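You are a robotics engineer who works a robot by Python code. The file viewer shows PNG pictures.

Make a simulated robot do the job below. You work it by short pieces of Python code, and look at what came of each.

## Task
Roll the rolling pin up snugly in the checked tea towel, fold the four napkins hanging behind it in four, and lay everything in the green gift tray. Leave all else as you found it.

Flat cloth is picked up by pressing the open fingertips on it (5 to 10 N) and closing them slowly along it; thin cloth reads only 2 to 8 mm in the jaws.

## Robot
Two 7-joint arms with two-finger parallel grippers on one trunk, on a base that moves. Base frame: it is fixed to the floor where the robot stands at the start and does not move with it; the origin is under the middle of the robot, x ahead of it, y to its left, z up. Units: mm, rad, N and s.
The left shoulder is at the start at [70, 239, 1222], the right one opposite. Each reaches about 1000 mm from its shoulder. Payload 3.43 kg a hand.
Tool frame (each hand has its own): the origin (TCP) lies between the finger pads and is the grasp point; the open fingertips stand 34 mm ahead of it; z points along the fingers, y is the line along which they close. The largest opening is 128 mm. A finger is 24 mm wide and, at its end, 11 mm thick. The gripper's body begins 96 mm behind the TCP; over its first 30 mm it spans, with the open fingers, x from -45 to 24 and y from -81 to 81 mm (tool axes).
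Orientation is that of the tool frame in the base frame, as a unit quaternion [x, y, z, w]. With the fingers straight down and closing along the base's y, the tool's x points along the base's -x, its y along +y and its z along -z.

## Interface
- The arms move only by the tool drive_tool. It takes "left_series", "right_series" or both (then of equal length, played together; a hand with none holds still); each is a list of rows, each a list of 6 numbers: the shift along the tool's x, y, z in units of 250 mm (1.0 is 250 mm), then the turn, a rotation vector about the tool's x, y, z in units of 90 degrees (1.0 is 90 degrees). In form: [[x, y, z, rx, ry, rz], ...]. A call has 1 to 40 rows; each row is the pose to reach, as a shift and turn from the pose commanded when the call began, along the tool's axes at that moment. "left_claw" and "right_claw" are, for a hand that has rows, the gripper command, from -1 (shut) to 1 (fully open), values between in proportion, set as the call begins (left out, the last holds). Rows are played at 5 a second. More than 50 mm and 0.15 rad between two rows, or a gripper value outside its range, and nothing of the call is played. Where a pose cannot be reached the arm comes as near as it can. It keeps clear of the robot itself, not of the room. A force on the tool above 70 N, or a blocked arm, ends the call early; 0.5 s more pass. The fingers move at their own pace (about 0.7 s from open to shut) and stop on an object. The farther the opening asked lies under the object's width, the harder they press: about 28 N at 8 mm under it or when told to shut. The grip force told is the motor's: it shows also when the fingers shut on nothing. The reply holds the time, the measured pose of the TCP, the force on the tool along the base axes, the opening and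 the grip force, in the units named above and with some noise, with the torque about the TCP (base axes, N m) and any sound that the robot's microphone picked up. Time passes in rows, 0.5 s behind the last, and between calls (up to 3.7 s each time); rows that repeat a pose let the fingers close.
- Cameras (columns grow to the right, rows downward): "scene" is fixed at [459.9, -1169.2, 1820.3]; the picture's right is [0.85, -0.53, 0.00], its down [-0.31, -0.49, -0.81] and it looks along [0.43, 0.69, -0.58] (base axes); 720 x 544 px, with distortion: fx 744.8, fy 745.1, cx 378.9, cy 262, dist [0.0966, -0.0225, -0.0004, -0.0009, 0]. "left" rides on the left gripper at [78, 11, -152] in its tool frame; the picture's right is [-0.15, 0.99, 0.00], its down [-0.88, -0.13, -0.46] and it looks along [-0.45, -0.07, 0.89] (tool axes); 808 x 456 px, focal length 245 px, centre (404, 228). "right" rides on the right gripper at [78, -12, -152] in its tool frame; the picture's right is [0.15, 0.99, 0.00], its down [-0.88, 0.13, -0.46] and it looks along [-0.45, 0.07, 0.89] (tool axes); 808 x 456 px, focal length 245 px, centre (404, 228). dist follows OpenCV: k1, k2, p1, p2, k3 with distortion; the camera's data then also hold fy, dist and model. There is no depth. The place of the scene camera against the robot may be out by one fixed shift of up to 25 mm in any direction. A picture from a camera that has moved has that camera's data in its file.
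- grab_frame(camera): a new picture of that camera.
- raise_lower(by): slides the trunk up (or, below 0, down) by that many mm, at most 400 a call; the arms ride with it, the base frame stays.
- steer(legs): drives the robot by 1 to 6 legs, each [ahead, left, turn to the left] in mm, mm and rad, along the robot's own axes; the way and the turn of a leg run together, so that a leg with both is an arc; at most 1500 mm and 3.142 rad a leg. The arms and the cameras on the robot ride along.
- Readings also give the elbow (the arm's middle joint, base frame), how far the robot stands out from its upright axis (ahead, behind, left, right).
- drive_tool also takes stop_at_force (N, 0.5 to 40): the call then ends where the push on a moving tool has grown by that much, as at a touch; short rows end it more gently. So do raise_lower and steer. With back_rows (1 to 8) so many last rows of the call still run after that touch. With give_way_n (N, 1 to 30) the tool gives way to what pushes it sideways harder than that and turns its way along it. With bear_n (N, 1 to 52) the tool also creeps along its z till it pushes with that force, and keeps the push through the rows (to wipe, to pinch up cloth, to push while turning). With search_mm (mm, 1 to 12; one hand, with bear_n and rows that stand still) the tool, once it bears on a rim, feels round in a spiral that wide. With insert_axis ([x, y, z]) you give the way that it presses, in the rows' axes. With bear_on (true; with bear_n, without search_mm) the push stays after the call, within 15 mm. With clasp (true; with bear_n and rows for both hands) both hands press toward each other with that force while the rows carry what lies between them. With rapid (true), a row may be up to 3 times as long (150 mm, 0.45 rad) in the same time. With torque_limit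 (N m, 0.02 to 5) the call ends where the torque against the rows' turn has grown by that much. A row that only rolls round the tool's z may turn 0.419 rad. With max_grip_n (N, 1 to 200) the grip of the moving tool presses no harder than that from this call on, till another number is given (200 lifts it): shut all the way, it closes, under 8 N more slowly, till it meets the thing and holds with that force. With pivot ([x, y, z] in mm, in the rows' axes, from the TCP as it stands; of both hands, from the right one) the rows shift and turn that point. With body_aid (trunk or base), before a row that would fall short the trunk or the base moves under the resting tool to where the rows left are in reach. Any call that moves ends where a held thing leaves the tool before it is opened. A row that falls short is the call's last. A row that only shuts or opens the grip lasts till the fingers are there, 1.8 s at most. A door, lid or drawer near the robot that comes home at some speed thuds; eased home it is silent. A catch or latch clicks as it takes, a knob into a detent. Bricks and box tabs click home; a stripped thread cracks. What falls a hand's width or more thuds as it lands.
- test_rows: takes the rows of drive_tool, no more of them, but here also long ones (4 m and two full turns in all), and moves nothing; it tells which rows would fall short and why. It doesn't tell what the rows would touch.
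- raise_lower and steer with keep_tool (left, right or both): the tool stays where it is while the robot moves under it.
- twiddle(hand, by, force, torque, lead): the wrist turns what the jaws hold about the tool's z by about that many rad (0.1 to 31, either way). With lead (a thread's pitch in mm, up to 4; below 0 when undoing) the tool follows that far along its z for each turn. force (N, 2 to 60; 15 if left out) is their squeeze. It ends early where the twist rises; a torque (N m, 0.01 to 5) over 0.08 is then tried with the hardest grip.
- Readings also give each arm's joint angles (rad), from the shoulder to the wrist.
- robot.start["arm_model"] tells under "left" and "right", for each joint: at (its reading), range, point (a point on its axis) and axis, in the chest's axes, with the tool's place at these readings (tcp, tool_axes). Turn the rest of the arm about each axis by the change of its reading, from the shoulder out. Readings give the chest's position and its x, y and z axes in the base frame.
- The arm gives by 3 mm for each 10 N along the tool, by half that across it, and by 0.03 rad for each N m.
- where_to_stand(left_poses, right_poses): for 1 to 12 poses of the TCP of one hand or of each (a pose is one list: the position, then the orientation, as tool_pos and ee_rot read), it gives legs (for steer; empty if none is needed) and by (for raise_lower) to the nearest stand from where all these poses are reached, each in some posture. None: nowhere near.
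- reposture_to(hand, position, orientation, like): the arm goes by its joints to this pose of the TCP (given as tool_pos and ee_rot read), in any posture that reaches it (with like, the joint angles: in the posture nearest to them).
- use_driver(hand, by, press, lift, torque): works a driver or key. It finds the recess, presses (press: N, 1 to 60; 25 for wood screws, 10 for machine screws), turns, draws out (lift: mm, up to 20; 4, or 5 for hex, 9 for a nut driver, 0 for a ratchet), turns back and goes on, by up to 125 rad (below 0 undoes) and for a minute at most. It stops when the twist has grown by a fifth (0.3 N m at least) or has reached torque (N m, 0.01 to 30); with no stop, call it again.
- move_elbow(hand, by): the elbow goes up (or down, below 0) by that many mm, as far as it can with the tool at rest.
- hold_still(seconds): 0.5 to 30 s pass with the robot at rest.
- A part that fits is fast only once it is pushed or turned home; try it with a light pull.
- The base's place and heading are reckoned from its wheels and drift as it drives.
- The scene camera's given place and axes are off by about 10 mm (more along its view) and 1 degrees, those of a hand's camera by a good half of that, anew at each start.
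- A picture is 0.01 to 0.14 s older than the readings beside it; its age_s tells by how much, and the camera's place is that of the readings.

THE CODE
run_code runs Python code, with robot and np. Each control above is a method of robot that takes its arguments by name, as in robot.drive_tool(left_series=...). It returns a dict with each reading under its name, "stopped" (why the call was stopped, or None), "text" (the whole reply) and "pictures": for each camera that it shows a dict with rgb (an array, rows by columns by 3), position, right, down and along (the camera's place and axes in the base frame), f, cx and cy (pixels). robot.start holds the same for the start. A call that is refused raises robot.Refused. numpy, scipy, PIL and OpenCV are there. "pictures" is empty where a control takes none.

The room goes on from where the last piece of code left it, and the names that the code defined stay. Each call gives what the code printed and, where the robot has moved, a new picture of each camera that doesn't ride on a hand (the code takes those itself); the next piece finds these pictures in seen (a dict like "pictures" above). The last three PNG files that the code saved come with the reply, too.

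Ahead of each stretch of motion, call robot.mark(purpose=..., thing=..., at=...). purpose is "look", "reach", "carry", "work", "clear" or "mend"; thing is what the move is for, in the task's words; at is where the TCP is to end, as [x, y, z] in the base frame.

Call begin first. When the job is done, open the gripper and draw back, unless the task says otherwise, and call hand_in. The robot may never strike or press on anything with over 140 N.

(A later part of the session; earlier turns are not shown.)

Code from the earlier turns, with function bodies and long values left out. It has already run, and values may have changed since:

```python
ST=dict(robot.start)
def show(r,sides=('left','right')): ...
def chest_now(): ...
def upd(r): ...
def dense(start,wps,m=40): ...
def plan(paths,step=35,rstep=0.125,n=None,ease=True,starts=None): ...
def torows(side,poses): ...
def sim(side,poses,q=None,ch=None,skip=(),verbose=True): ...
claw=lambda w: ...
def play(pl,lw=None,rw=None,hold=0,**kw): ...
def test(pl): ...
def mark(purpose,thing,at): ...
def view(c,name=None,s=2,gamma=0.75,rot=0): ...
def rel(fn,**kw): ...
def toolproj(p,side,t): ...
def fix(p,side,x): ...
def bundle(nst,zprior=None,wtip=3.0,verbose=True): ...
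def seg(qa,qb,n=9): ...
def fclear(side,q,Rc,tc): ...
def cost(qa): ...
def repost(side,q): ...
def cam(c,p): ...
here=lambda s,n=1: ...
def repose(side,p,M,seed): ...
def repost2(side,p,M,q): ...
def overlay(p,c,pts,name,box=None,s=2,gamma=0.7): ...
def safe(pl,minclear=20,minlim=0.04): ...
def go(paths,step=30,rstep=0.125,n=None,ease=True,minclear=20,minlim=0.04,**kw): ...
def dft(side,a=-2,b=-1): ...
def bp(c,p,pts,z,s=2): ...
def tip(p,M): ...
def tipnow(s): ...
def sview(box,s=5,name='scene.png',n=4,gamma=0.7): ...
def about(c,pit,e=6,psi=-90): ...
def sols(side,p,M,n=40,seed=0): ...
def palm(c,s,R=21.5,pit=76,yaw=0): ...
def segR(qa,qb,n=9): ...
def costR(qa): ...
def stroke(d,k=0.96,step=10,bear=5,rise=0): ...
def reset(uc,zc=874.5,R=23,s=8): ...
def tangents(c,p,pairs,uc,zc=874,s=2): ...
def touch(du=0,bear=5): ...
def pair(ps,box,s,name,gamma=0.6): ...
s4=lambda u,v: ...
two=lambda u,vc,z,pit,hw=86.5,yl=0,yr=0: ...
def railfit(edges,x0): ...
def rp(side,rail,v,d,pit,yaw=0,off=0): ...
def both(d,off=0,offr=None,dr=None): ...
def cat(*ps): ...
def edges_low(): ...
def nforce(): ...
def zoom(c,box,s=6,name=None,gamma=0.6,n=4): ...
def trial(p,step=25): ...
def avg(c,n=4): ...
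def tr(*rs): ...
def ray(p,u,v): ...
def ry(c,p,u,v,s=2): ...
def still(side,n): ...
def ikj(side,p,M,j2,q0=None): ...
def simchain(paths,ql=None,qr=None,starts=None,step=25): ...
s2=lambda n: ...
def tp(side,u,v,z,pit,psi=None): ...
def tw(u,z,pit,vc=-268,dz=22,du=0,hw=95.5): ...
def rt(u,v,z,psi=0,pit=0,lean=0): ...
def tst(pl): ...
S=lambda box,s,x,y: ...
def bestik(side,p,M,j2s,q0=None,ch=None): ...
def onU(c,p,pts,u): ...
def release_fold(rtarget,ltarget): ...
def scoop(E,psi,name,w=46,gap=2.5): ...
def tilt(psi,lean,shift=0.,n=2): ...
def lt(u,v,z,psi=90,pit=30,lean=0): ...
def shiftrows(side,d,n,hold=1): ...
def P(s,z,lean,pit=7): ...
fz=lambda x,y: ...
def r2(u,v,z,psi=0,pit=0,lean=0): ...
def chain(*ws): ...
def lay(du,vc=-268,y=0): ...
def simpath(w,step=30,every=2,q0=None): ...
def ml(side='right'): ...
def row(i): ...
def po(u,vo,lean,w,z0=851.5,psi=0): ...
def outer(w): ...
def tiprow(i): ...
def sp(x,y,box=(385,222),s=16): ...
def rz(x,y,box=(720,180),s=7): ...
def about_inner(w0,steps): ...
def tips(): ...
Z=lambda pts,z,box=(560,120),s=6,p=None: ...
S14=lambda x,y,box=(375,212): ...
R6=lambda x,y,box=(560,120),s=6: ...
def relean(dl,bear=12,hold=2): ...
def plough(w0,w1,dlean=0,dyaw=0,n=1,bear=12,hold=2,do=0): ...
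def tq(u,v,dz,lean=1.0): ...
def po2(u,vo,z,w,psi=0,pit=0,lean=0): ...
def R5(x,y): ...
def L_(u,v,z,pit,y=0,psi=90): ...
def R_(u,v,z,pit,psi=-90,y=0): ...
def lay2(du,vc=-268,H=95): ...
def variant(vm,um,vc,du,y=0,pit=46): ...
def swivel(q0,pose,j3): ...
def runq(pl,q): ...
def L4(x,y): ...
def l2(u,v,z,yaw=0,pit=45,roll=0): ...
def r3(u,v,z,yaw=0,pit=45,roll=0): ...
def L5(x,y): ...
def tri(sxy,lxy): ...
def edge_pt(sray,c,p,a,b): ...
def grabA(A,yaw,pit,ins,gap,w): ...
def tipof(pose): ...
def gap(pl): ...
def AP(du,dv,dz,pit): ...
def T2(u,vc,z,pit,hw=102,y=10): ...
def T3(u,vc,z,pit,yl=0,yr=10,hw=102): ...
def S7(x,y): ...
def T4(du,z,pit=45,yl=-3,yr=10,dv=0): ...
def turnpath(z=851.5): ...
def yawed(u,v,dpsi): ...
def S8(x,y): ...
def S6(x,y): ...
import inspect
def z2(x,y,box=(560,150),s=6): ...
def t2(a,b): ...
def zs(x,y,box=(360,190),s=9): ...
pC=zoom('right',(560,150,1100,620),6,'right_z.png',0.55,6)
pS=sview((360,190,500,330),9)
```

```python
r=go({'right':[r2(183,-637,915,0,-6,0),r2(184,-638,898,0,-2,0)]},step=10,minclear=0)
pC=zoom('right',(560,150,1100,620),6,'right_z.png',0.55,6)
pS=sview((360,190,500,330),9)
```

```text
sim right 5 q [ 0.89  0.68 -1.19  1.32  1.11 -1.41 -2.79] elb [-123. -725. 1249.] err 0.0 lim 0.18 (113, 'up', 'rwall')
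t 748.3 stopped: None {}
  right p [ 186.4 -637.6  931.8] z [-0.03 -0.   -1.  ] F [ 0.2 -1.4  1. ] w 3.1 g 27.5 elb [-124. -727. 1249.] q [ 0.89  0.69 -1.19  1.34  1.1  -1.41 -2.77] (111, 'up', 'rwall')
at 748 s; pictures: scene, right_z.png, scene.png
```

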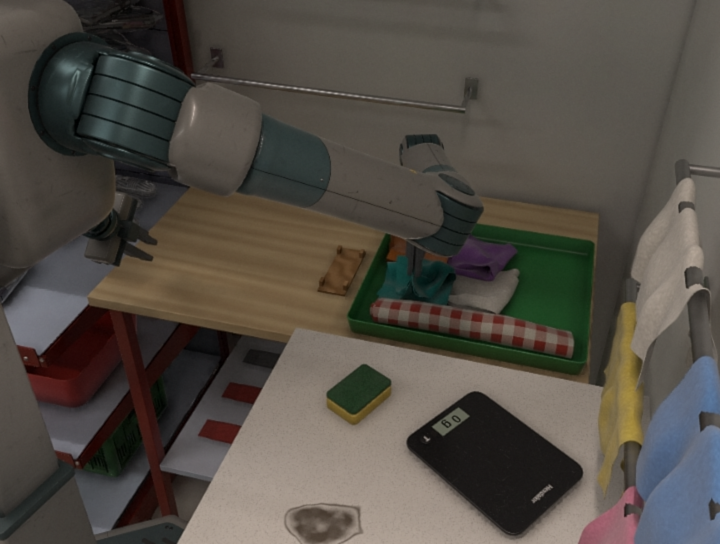

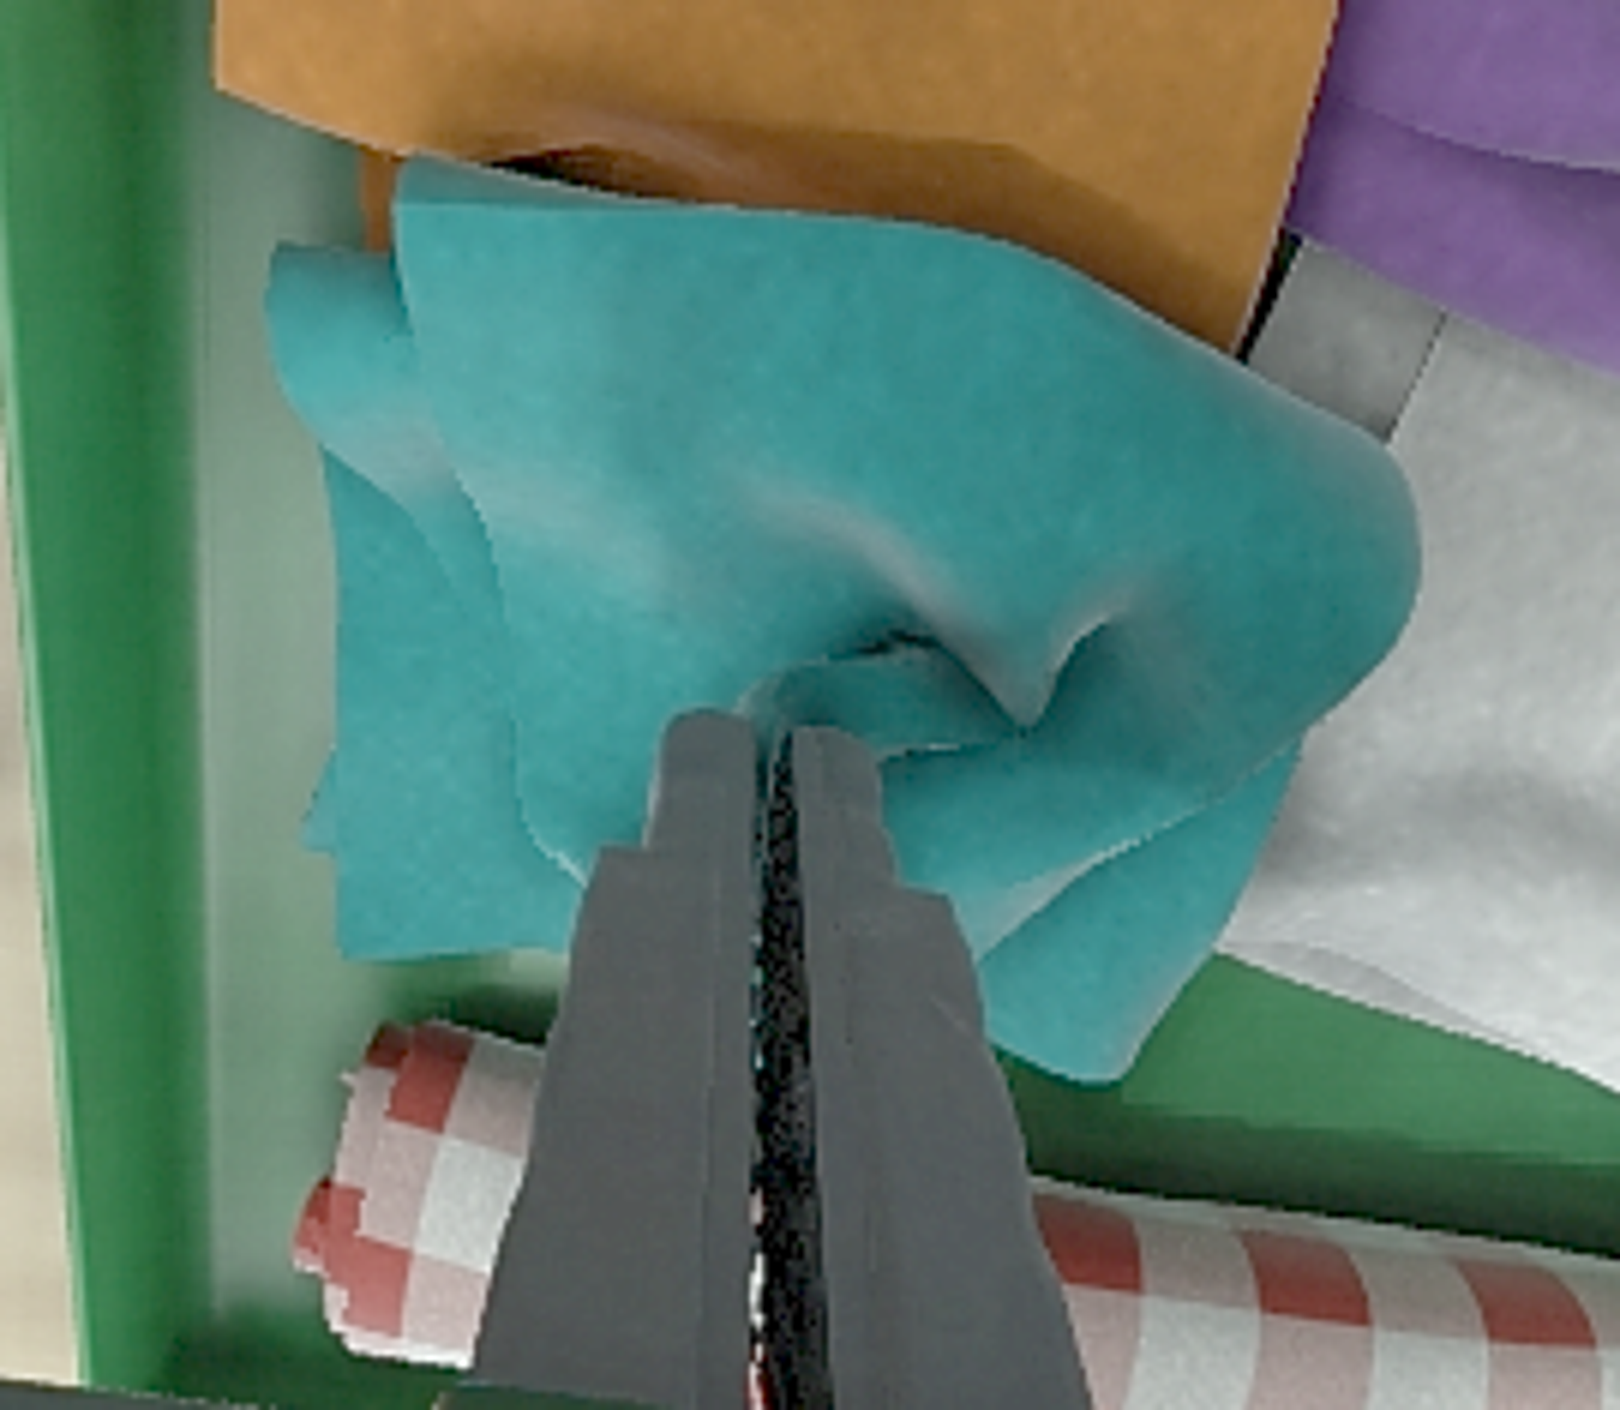

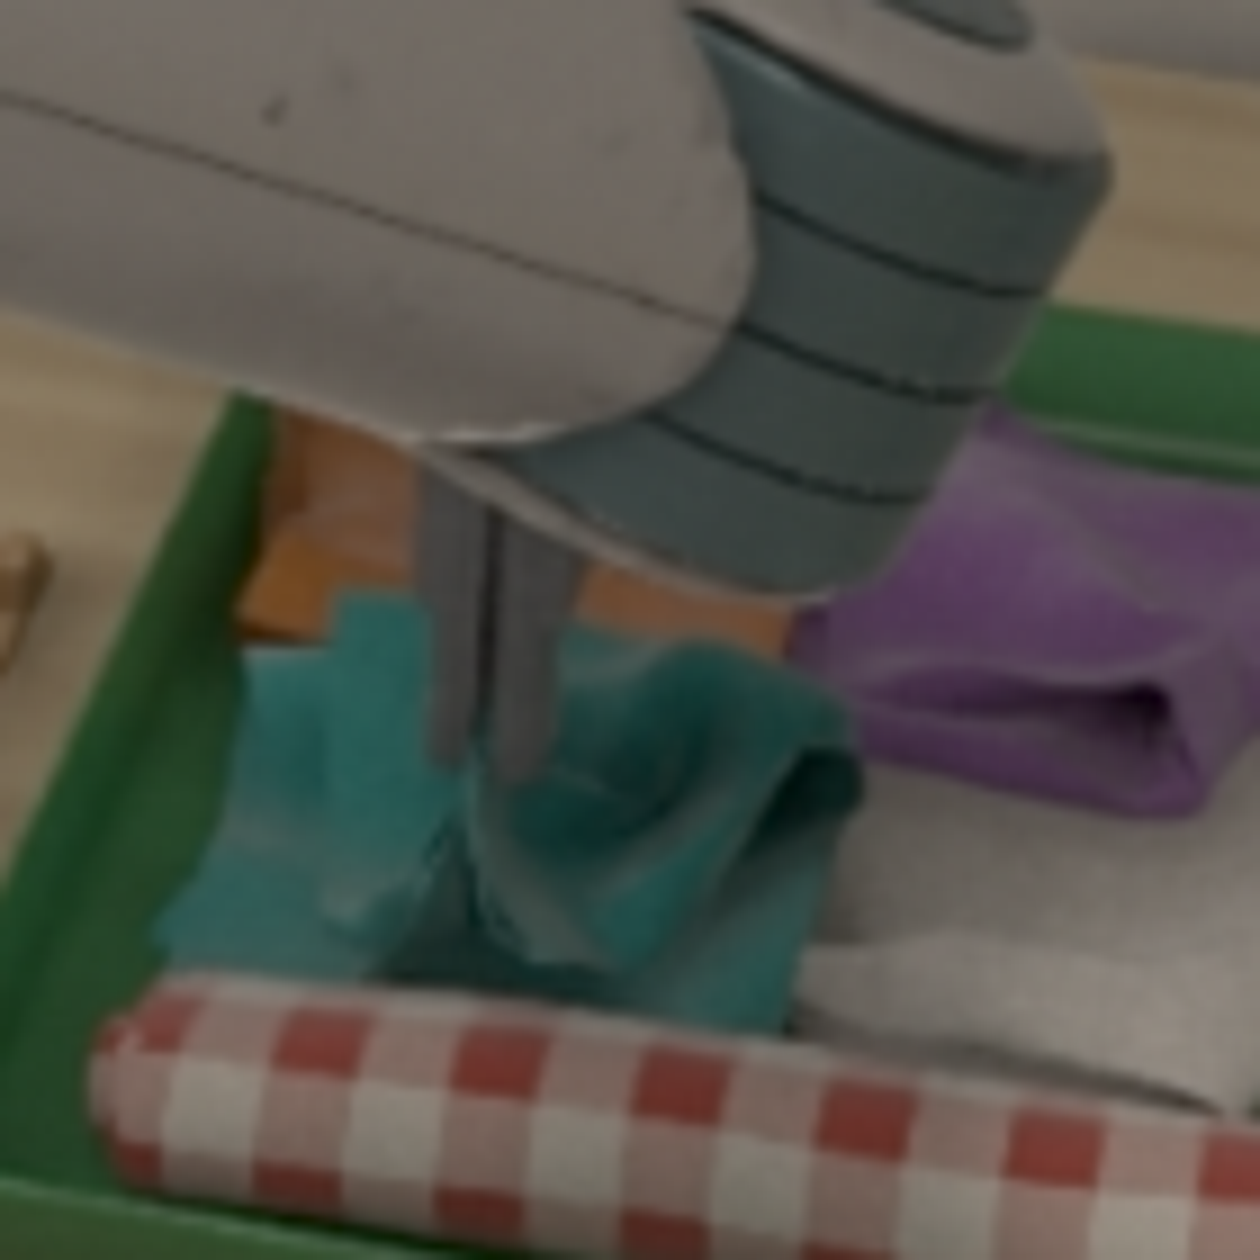

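```python
r=go({'right':[r2(163,-638,899,0,10,0)]},step=8,rstep=0.07,minclear=0)
pC=zoom('right',(560,150,1100,620),6,'right_z.png',0.55,6)
pS=sview((360,190,500,330),9)
```

```text
sim right 5 q [ 0.78  0.83 -1.16  1.59  0.97 -1.22 -2.65] elb [-188. -761. 1247.] err 0.0 lim 0.23 (77, 'up', 'rwall')
t 749.9 stopped: None {}
  right p [ 158.1 -637.8  932.3] z [ 0.17  0.   -0.99] F [-0.1 -2.   0.7] w 3.1 g 27.9 elb [-188. -763. 1247.] q [ 0.77  0.84 -1.16  1.6   0.97 -1.23 -2.64] (75, 'up', 'rwall')
at 750 s; pictures: scene, right_z.png, scene.png
```

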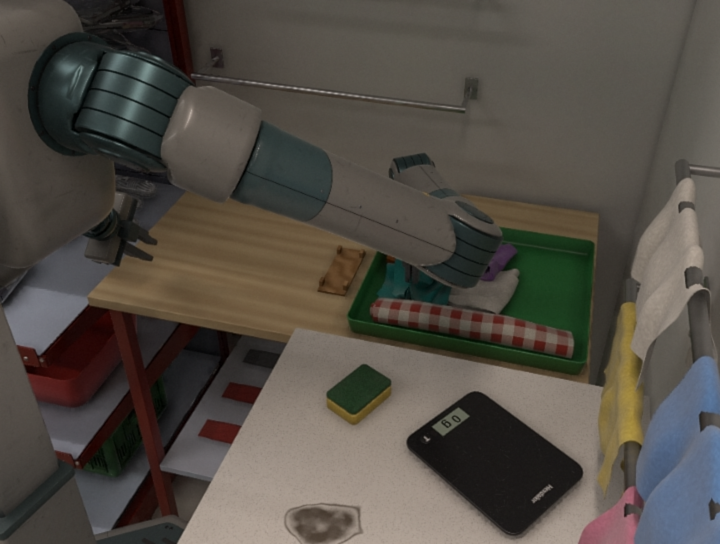

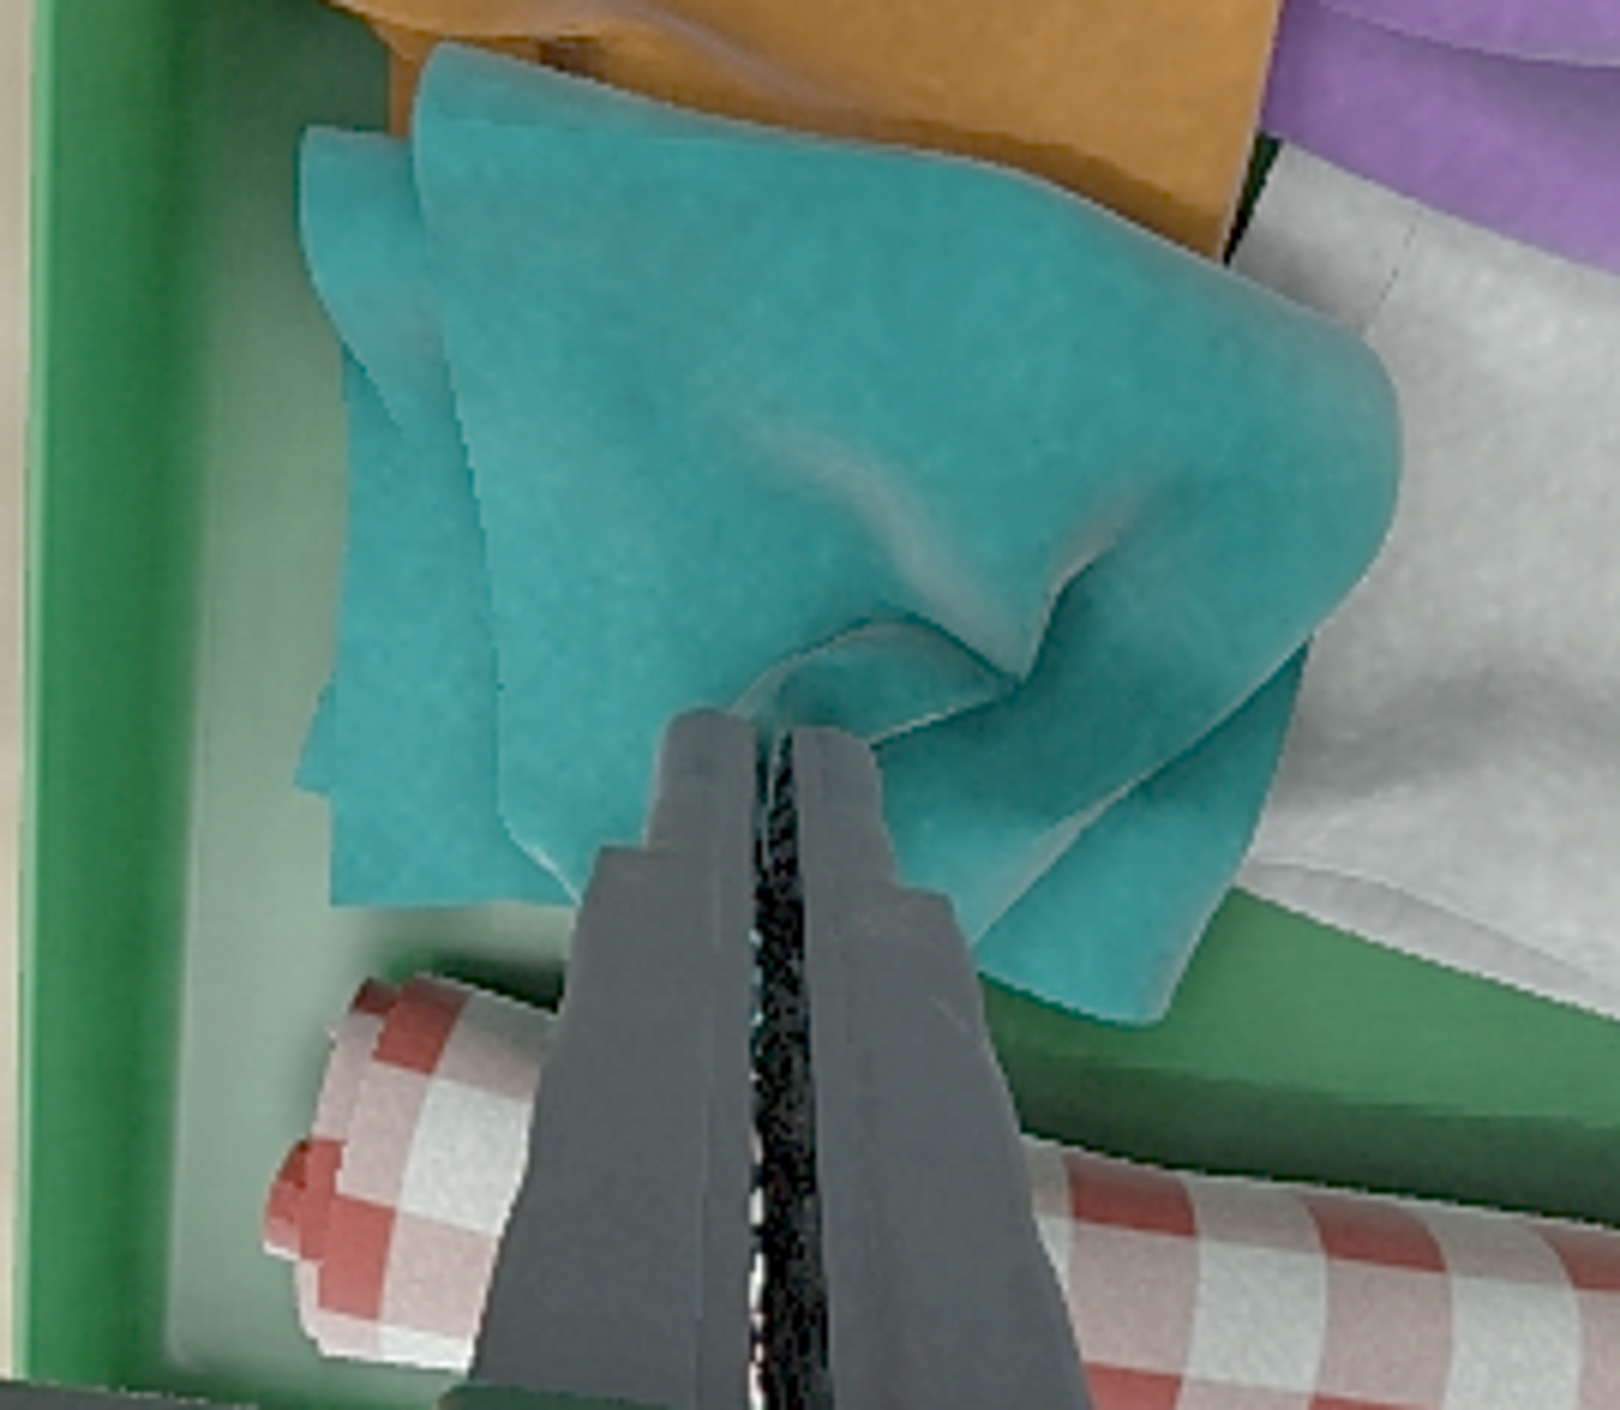

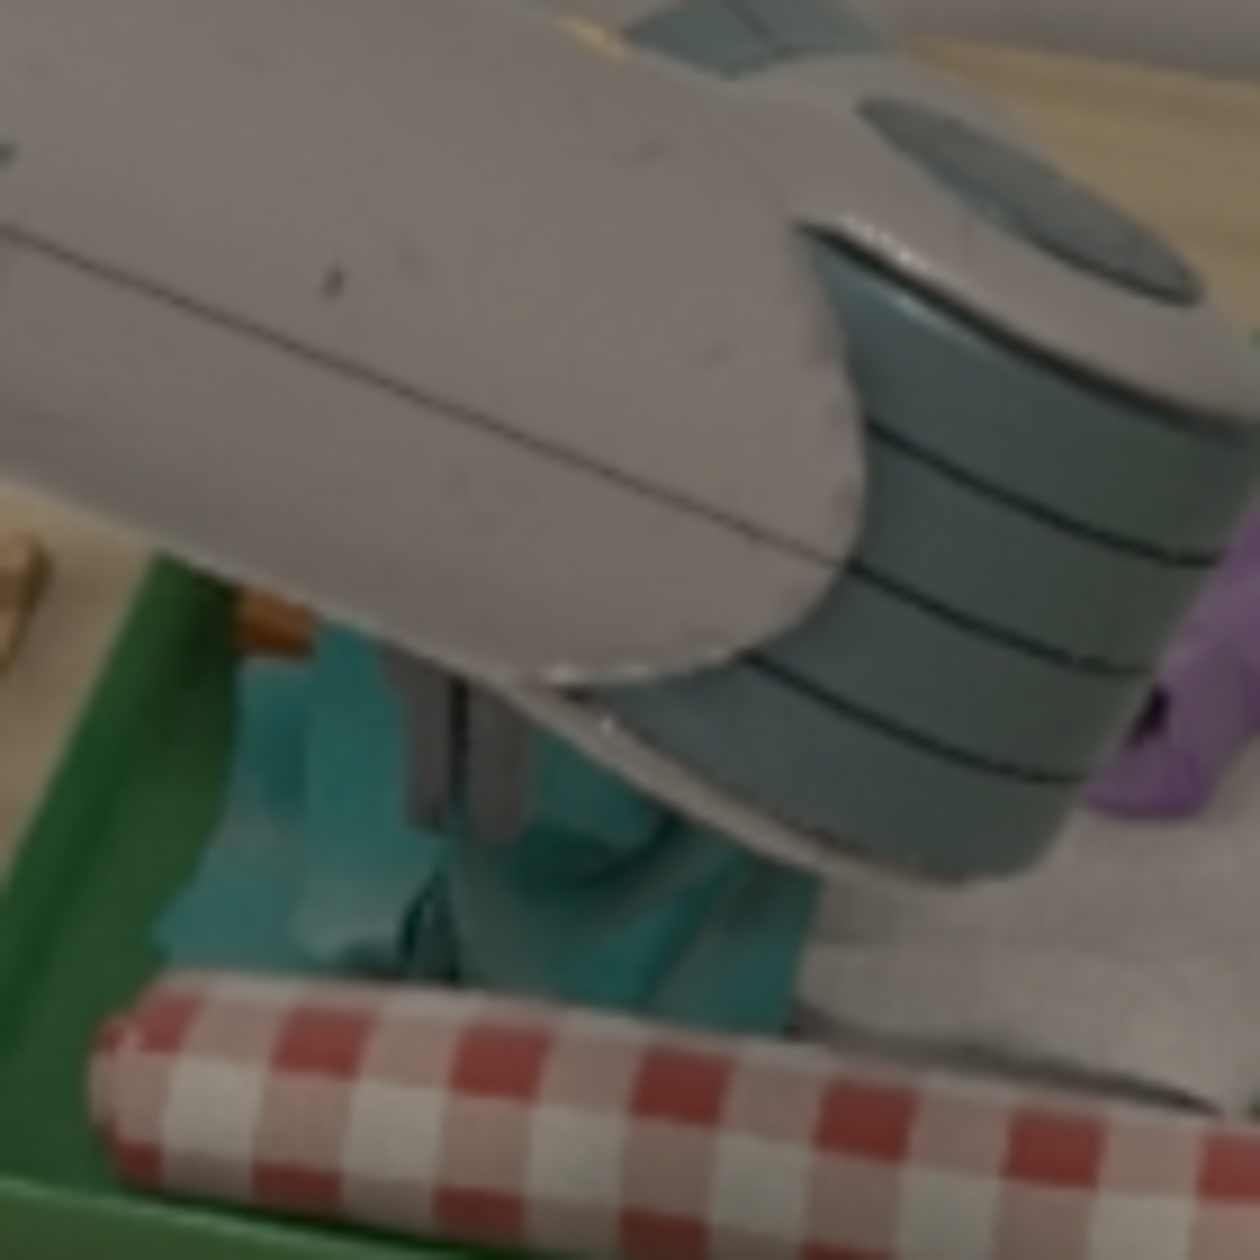

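```python
r=go({'right':[r2(166,-638,900,0,8,0)]},n=2,minclear=0,rw=62,hold=1)
r=go({'right':[r2(158,-640,925,0,2,0)]},step=10,minclear=0)
pC=zoom('right',(560,150,1100,620),6,'right_z.png',0.55,6)
pS=sview((360,190,500,330),9)
```

```text
sim right 2 q [ 0.8   0.81 -1.17  1.55  1.   -1.25 -2.67] elb [-178. -757. 1247.] err 0.0 lim 0.33 (79, 'up', 'rwall')
t 750.7 stopped: None {}
  right p [ 162.2 -638.   933.4] z [ 0.14  0.   -0.99] F [-0.  -1.1  0.7] w 61.9 g 0.1 elb [-178. -758. 1248.] q [ 0.79  0.82 -1.16  1.57  1.   -1.26 -2.66] (79, 'up', 'rwall')
 sim right 4 q [ 0.86  0.8  -1.17  1.54  1.08 -1.39 -2.69] elb [-162. -756. 1260.] err 0.0 lim 0.31 (81, 'up', 'rwall')
t 751.9 stopped: None {}
  right p [ 157.5 -640.1  958.7] z [ 0.04  0.   -1.  ] F [ 0.1 -1.6  0.7] w 61.9 g 0.0 elb [-163. -758. 1260.] q [ 0.86  0.81 -1.17  1.55  1.08 -1.39 -2.68] (80, 'up', 'rwall')
at 752 s; pictures: scene, right_z.png, scene.png
```

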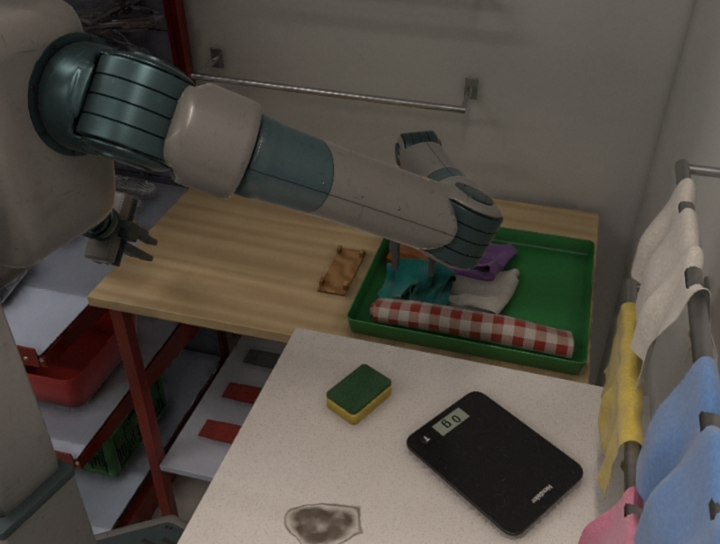

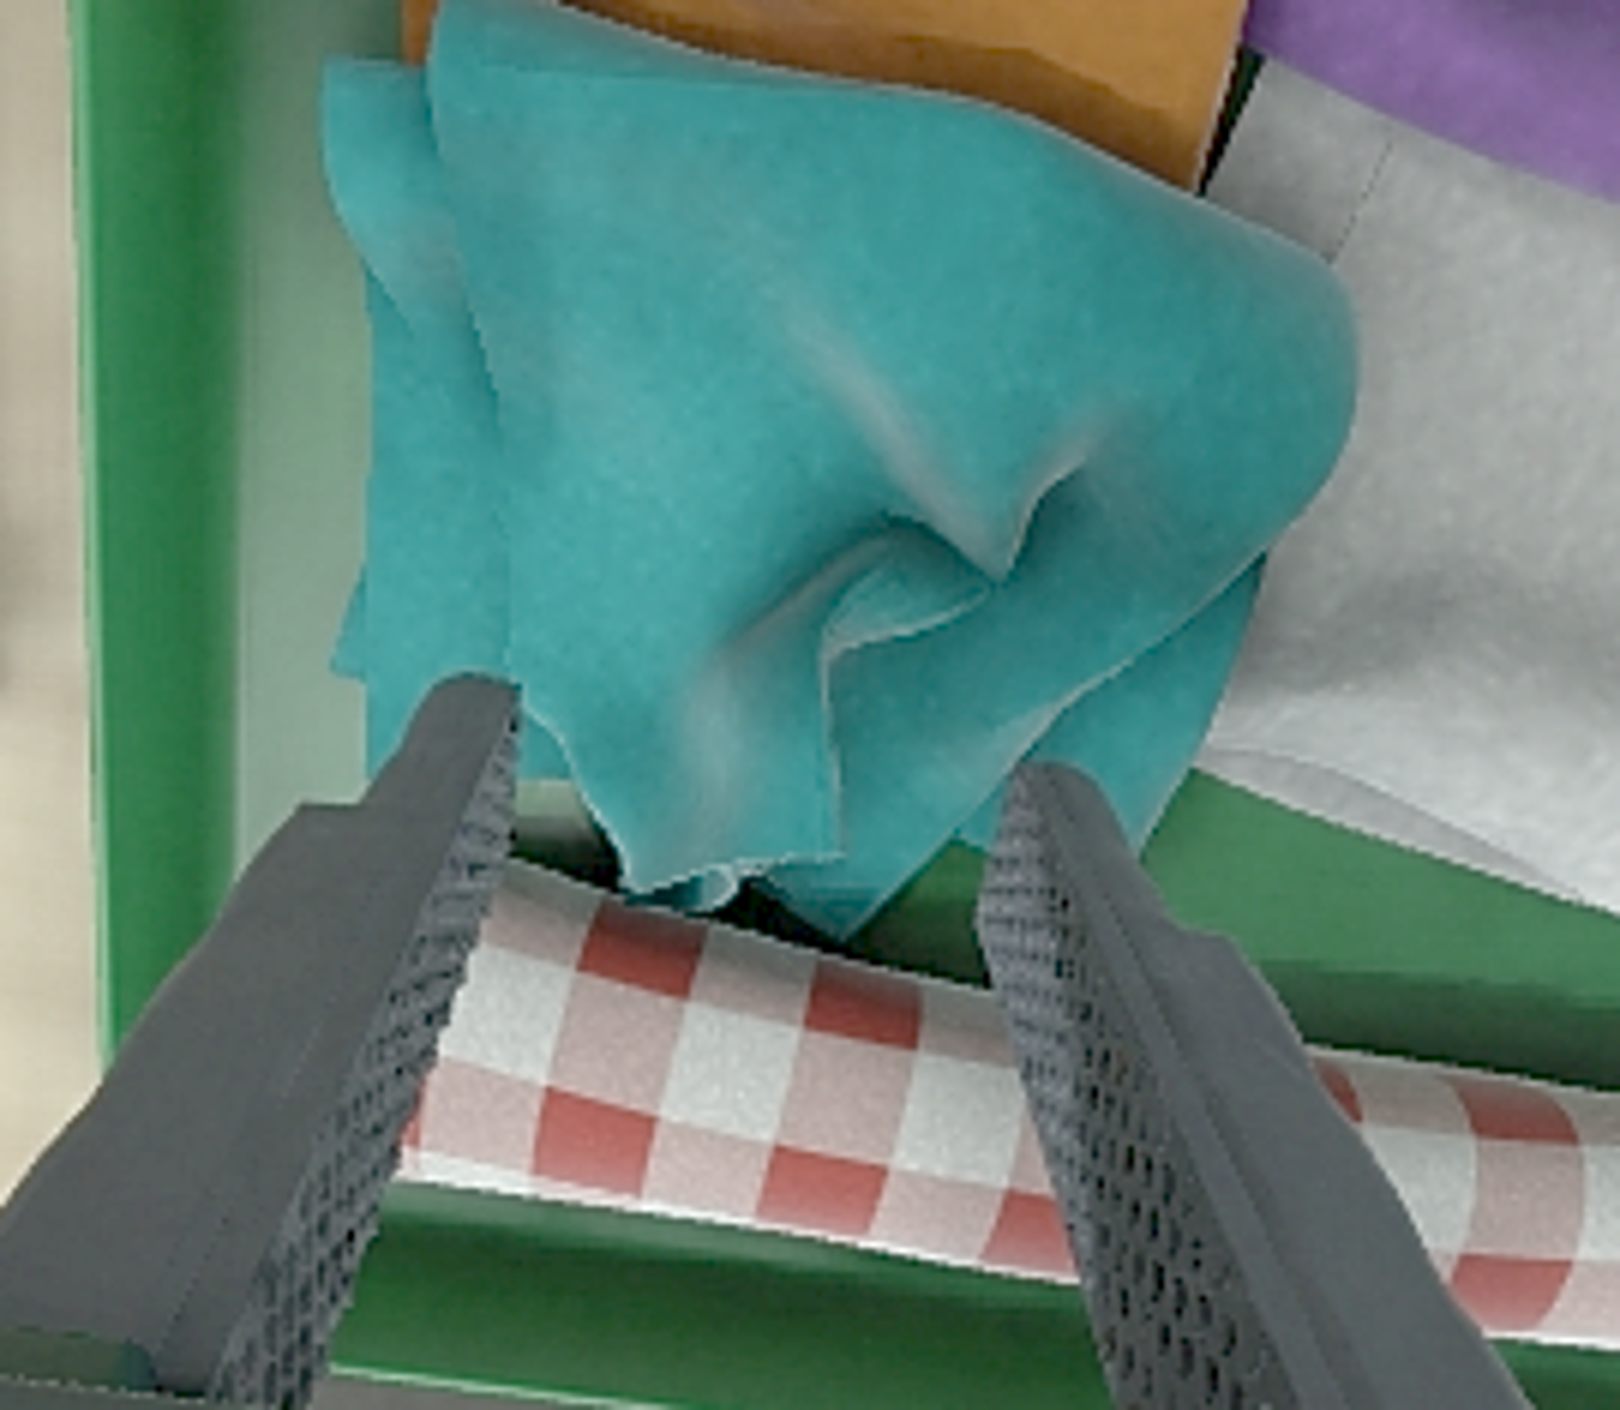

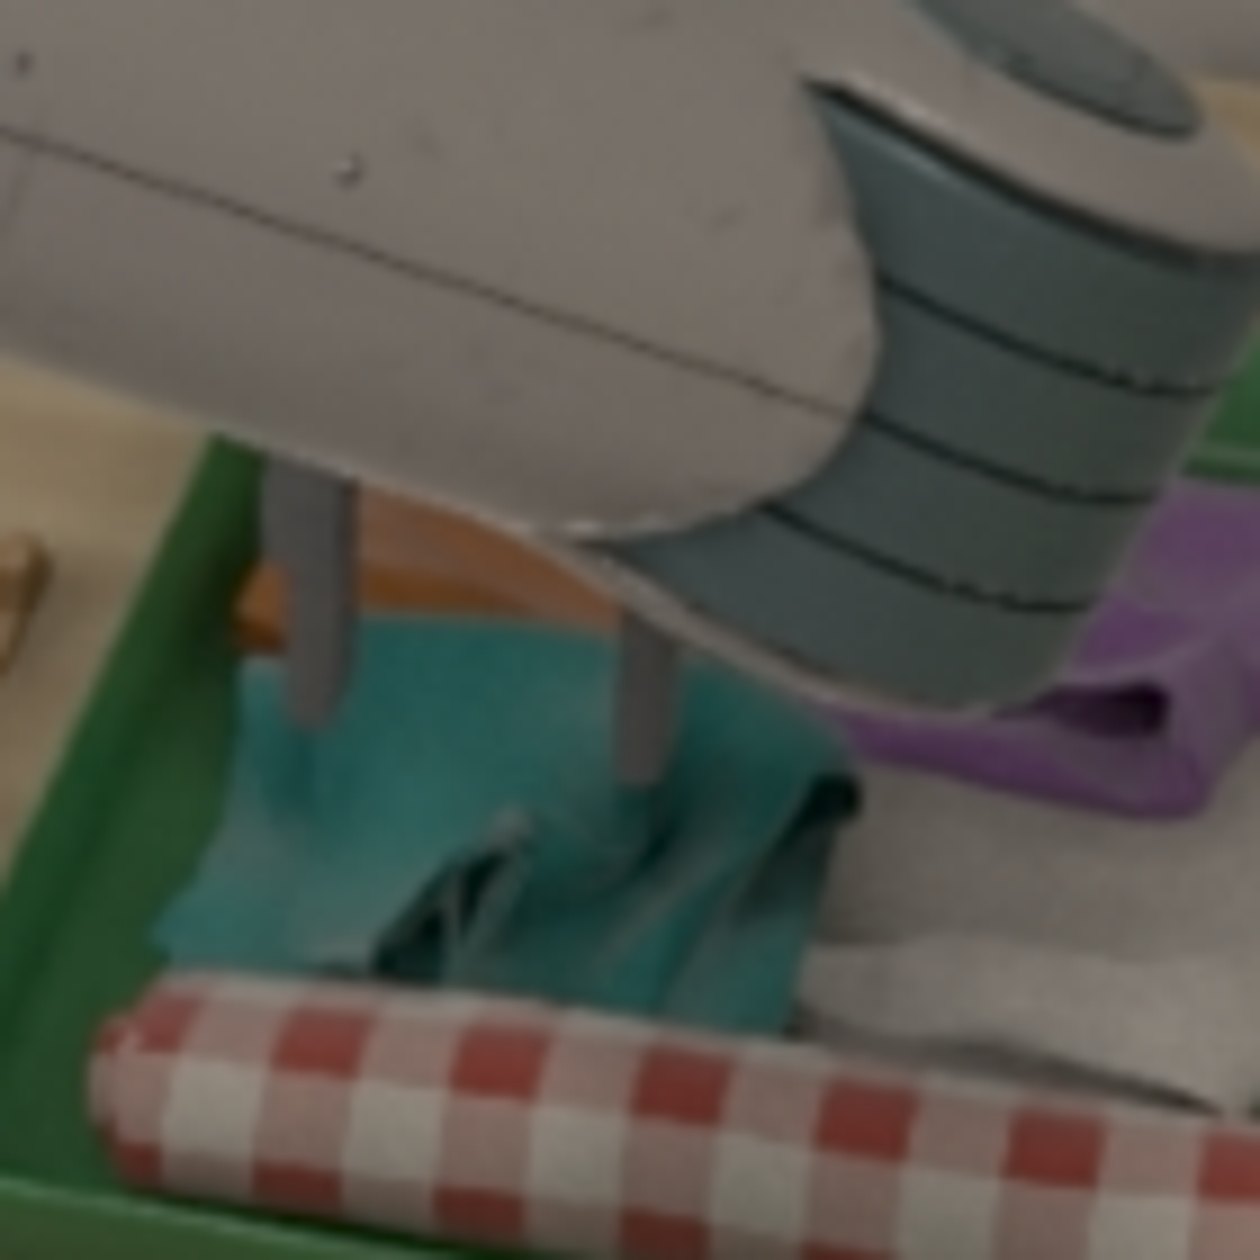

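```python
for k,v in {'cornerR':(845,938),'Redge1':(955,830),'Redge2':(1060,710),'Redge3':(1260,560),'cornerL':(632,890),'Ledge1':(565,745),'Ledge2':(512,690),'Ledge3':(500,450),'pleattop':(842,858),'pleat2':(825,650),'pleat3':(1000,580),'pleatbaseL':(700,720),'foldmid':(950,98),'foldR':(1355,330)}.items():
    print(k,[list(map(float,bp('right',pC,[z2(*v)],z)[0])) for z in (860,870,885,900)])
print(tr(ry('right',pC,*z2(842,858)),ry('scene',pS,*zs(520,825),s=1)))
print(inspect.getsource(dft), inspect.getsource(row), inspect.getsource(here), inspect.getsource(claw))
```

```text
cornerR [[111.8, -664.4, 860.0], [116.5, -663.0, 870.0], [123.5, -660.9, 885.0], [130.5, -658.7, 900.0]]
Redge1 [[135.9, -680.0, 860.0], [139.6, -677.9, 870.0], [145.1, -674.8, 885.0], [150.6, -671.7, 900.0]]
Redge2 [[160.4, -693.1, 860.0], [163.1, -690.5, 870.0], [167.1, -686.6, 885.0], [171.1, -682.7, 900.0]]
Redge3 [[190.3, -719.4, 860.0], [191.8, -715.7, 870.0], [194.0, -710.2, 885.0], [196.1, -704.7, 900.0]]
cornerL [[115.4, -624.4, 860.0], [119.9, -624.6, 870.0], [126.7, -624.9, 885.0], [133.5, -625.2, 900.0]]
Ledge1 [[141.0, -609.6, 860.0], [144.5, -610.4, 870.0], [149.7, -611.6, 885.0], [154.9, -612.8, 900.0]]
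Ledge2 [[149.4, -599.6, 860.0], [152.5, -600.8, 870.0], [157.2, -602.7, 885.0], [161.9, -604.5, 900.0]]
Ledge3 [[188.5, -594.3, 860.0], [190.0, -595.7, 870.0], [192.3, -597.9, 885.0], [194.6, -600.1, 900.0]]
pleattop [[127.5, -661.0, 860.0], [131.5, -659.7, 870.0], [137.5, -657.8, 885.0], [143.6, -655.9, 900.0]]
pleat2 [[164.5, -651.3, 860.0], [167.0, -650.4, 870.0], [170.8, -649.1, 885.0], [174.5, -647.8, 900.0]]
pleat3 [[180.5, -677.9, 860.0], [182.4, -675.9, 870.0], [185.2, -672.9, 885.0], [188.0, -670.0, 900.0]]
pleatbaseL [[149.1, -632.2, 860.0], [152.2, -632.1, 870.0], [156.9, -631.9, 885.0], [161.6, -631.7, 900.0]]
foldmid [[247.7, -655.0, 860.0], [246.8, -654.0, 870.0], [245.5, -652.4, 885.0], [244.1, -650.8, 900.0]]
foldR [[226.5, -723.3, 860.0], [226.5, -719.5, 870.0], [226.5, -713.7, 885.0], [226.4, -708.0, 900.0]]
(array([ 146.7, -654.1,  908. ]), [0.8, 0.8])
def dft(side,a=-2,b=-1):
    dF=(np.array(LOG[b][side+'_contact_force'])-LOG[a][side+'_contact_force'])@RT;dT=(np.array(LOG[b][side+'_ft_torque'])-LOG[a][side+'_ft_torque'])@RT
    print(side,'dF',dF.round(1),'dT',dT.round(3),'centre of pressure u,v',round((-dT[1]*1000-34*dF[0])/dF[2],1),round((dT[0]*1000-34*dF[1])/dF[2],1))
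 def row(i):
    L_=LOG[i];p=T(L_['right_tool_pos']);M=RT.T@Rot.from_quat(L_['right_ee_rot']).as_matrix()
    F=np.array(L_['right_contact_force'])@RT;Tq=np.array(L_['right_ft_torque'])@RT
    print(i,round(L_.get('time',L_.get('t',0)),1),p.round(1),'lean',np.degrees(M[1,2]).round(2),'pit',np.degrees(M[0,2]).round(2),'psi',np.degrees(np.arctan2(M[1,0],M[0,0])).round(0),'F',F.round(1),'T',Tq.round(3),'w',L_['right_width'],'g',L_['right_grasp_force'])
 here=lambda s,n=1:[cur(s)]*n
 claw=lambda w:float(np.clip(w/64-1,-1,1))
at 752 s; pictures: none, as the robot has not moved
```

```python
mark('work','teal napkin',(152,-645,894))
r=go({'right':[r2(153,-645,905,0,0,0),r2(153,-645,868,0,0,0)]},step=14,minclear=0,rw=52)
F0=np.array(ST['right_contact_force']);T0=np.array(ST['right_ft_torque'])
zoom('right',(560,150,1100,620),6,'right_z0.png',0.55,6)
r=play(still('right',7),bear_n=5)
dft('right');row(-1)
pC=zoom('right',(560,150,1100,620),6,'right_z.png',0.55,6)
```

```text
sim right 6 q [ 0.81  0.74 -1.19  1.39  1.07 -1.32 -2.76] elb [-156. -739. 1237.] err 0.0 lim 0.24 (83, 'up', 'rwall')
t 753.5 stopped: None {}
  right p [ 153.3 -645.5  902.1] z [-0.  0. -1.] F [-0.3 -1.1  2. ] w 51.8 g 0.0 elb [-157. -741. 1238.] q [ 0.81  0.75 -1.19  1.41  1.06 -1.32 -2.74] (91, 'body', 'tray')
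t 755.3 stopped: None {}
  right p [ 153.9 -645.1  897. ] z [ 0.  0. -1.] F [ 0.3 -0.9  0.7] w 51.8 g 0.0 elb [-156. -739. 1236.] q [ 0.81  0.74 -1.19  1.4   1.06 -1.31 -2.75] (86, 'body', 'tray')
right dF [ 0.6  0.2 -1.3] dT [-0.012  0.106 -0.02 ] centre of pressure u,v 95.9 13.3
-1 0 [ 153.9 -645.1  897. ] lean 0.0 pit 0.0 psi -0.0 F [ 0.3 -0.9  0.7] T [0.169 0.021 0.01 ] w 51.8 g 0.0
at 755 s; pictures: scene, right_z0.png, right_z.png
```

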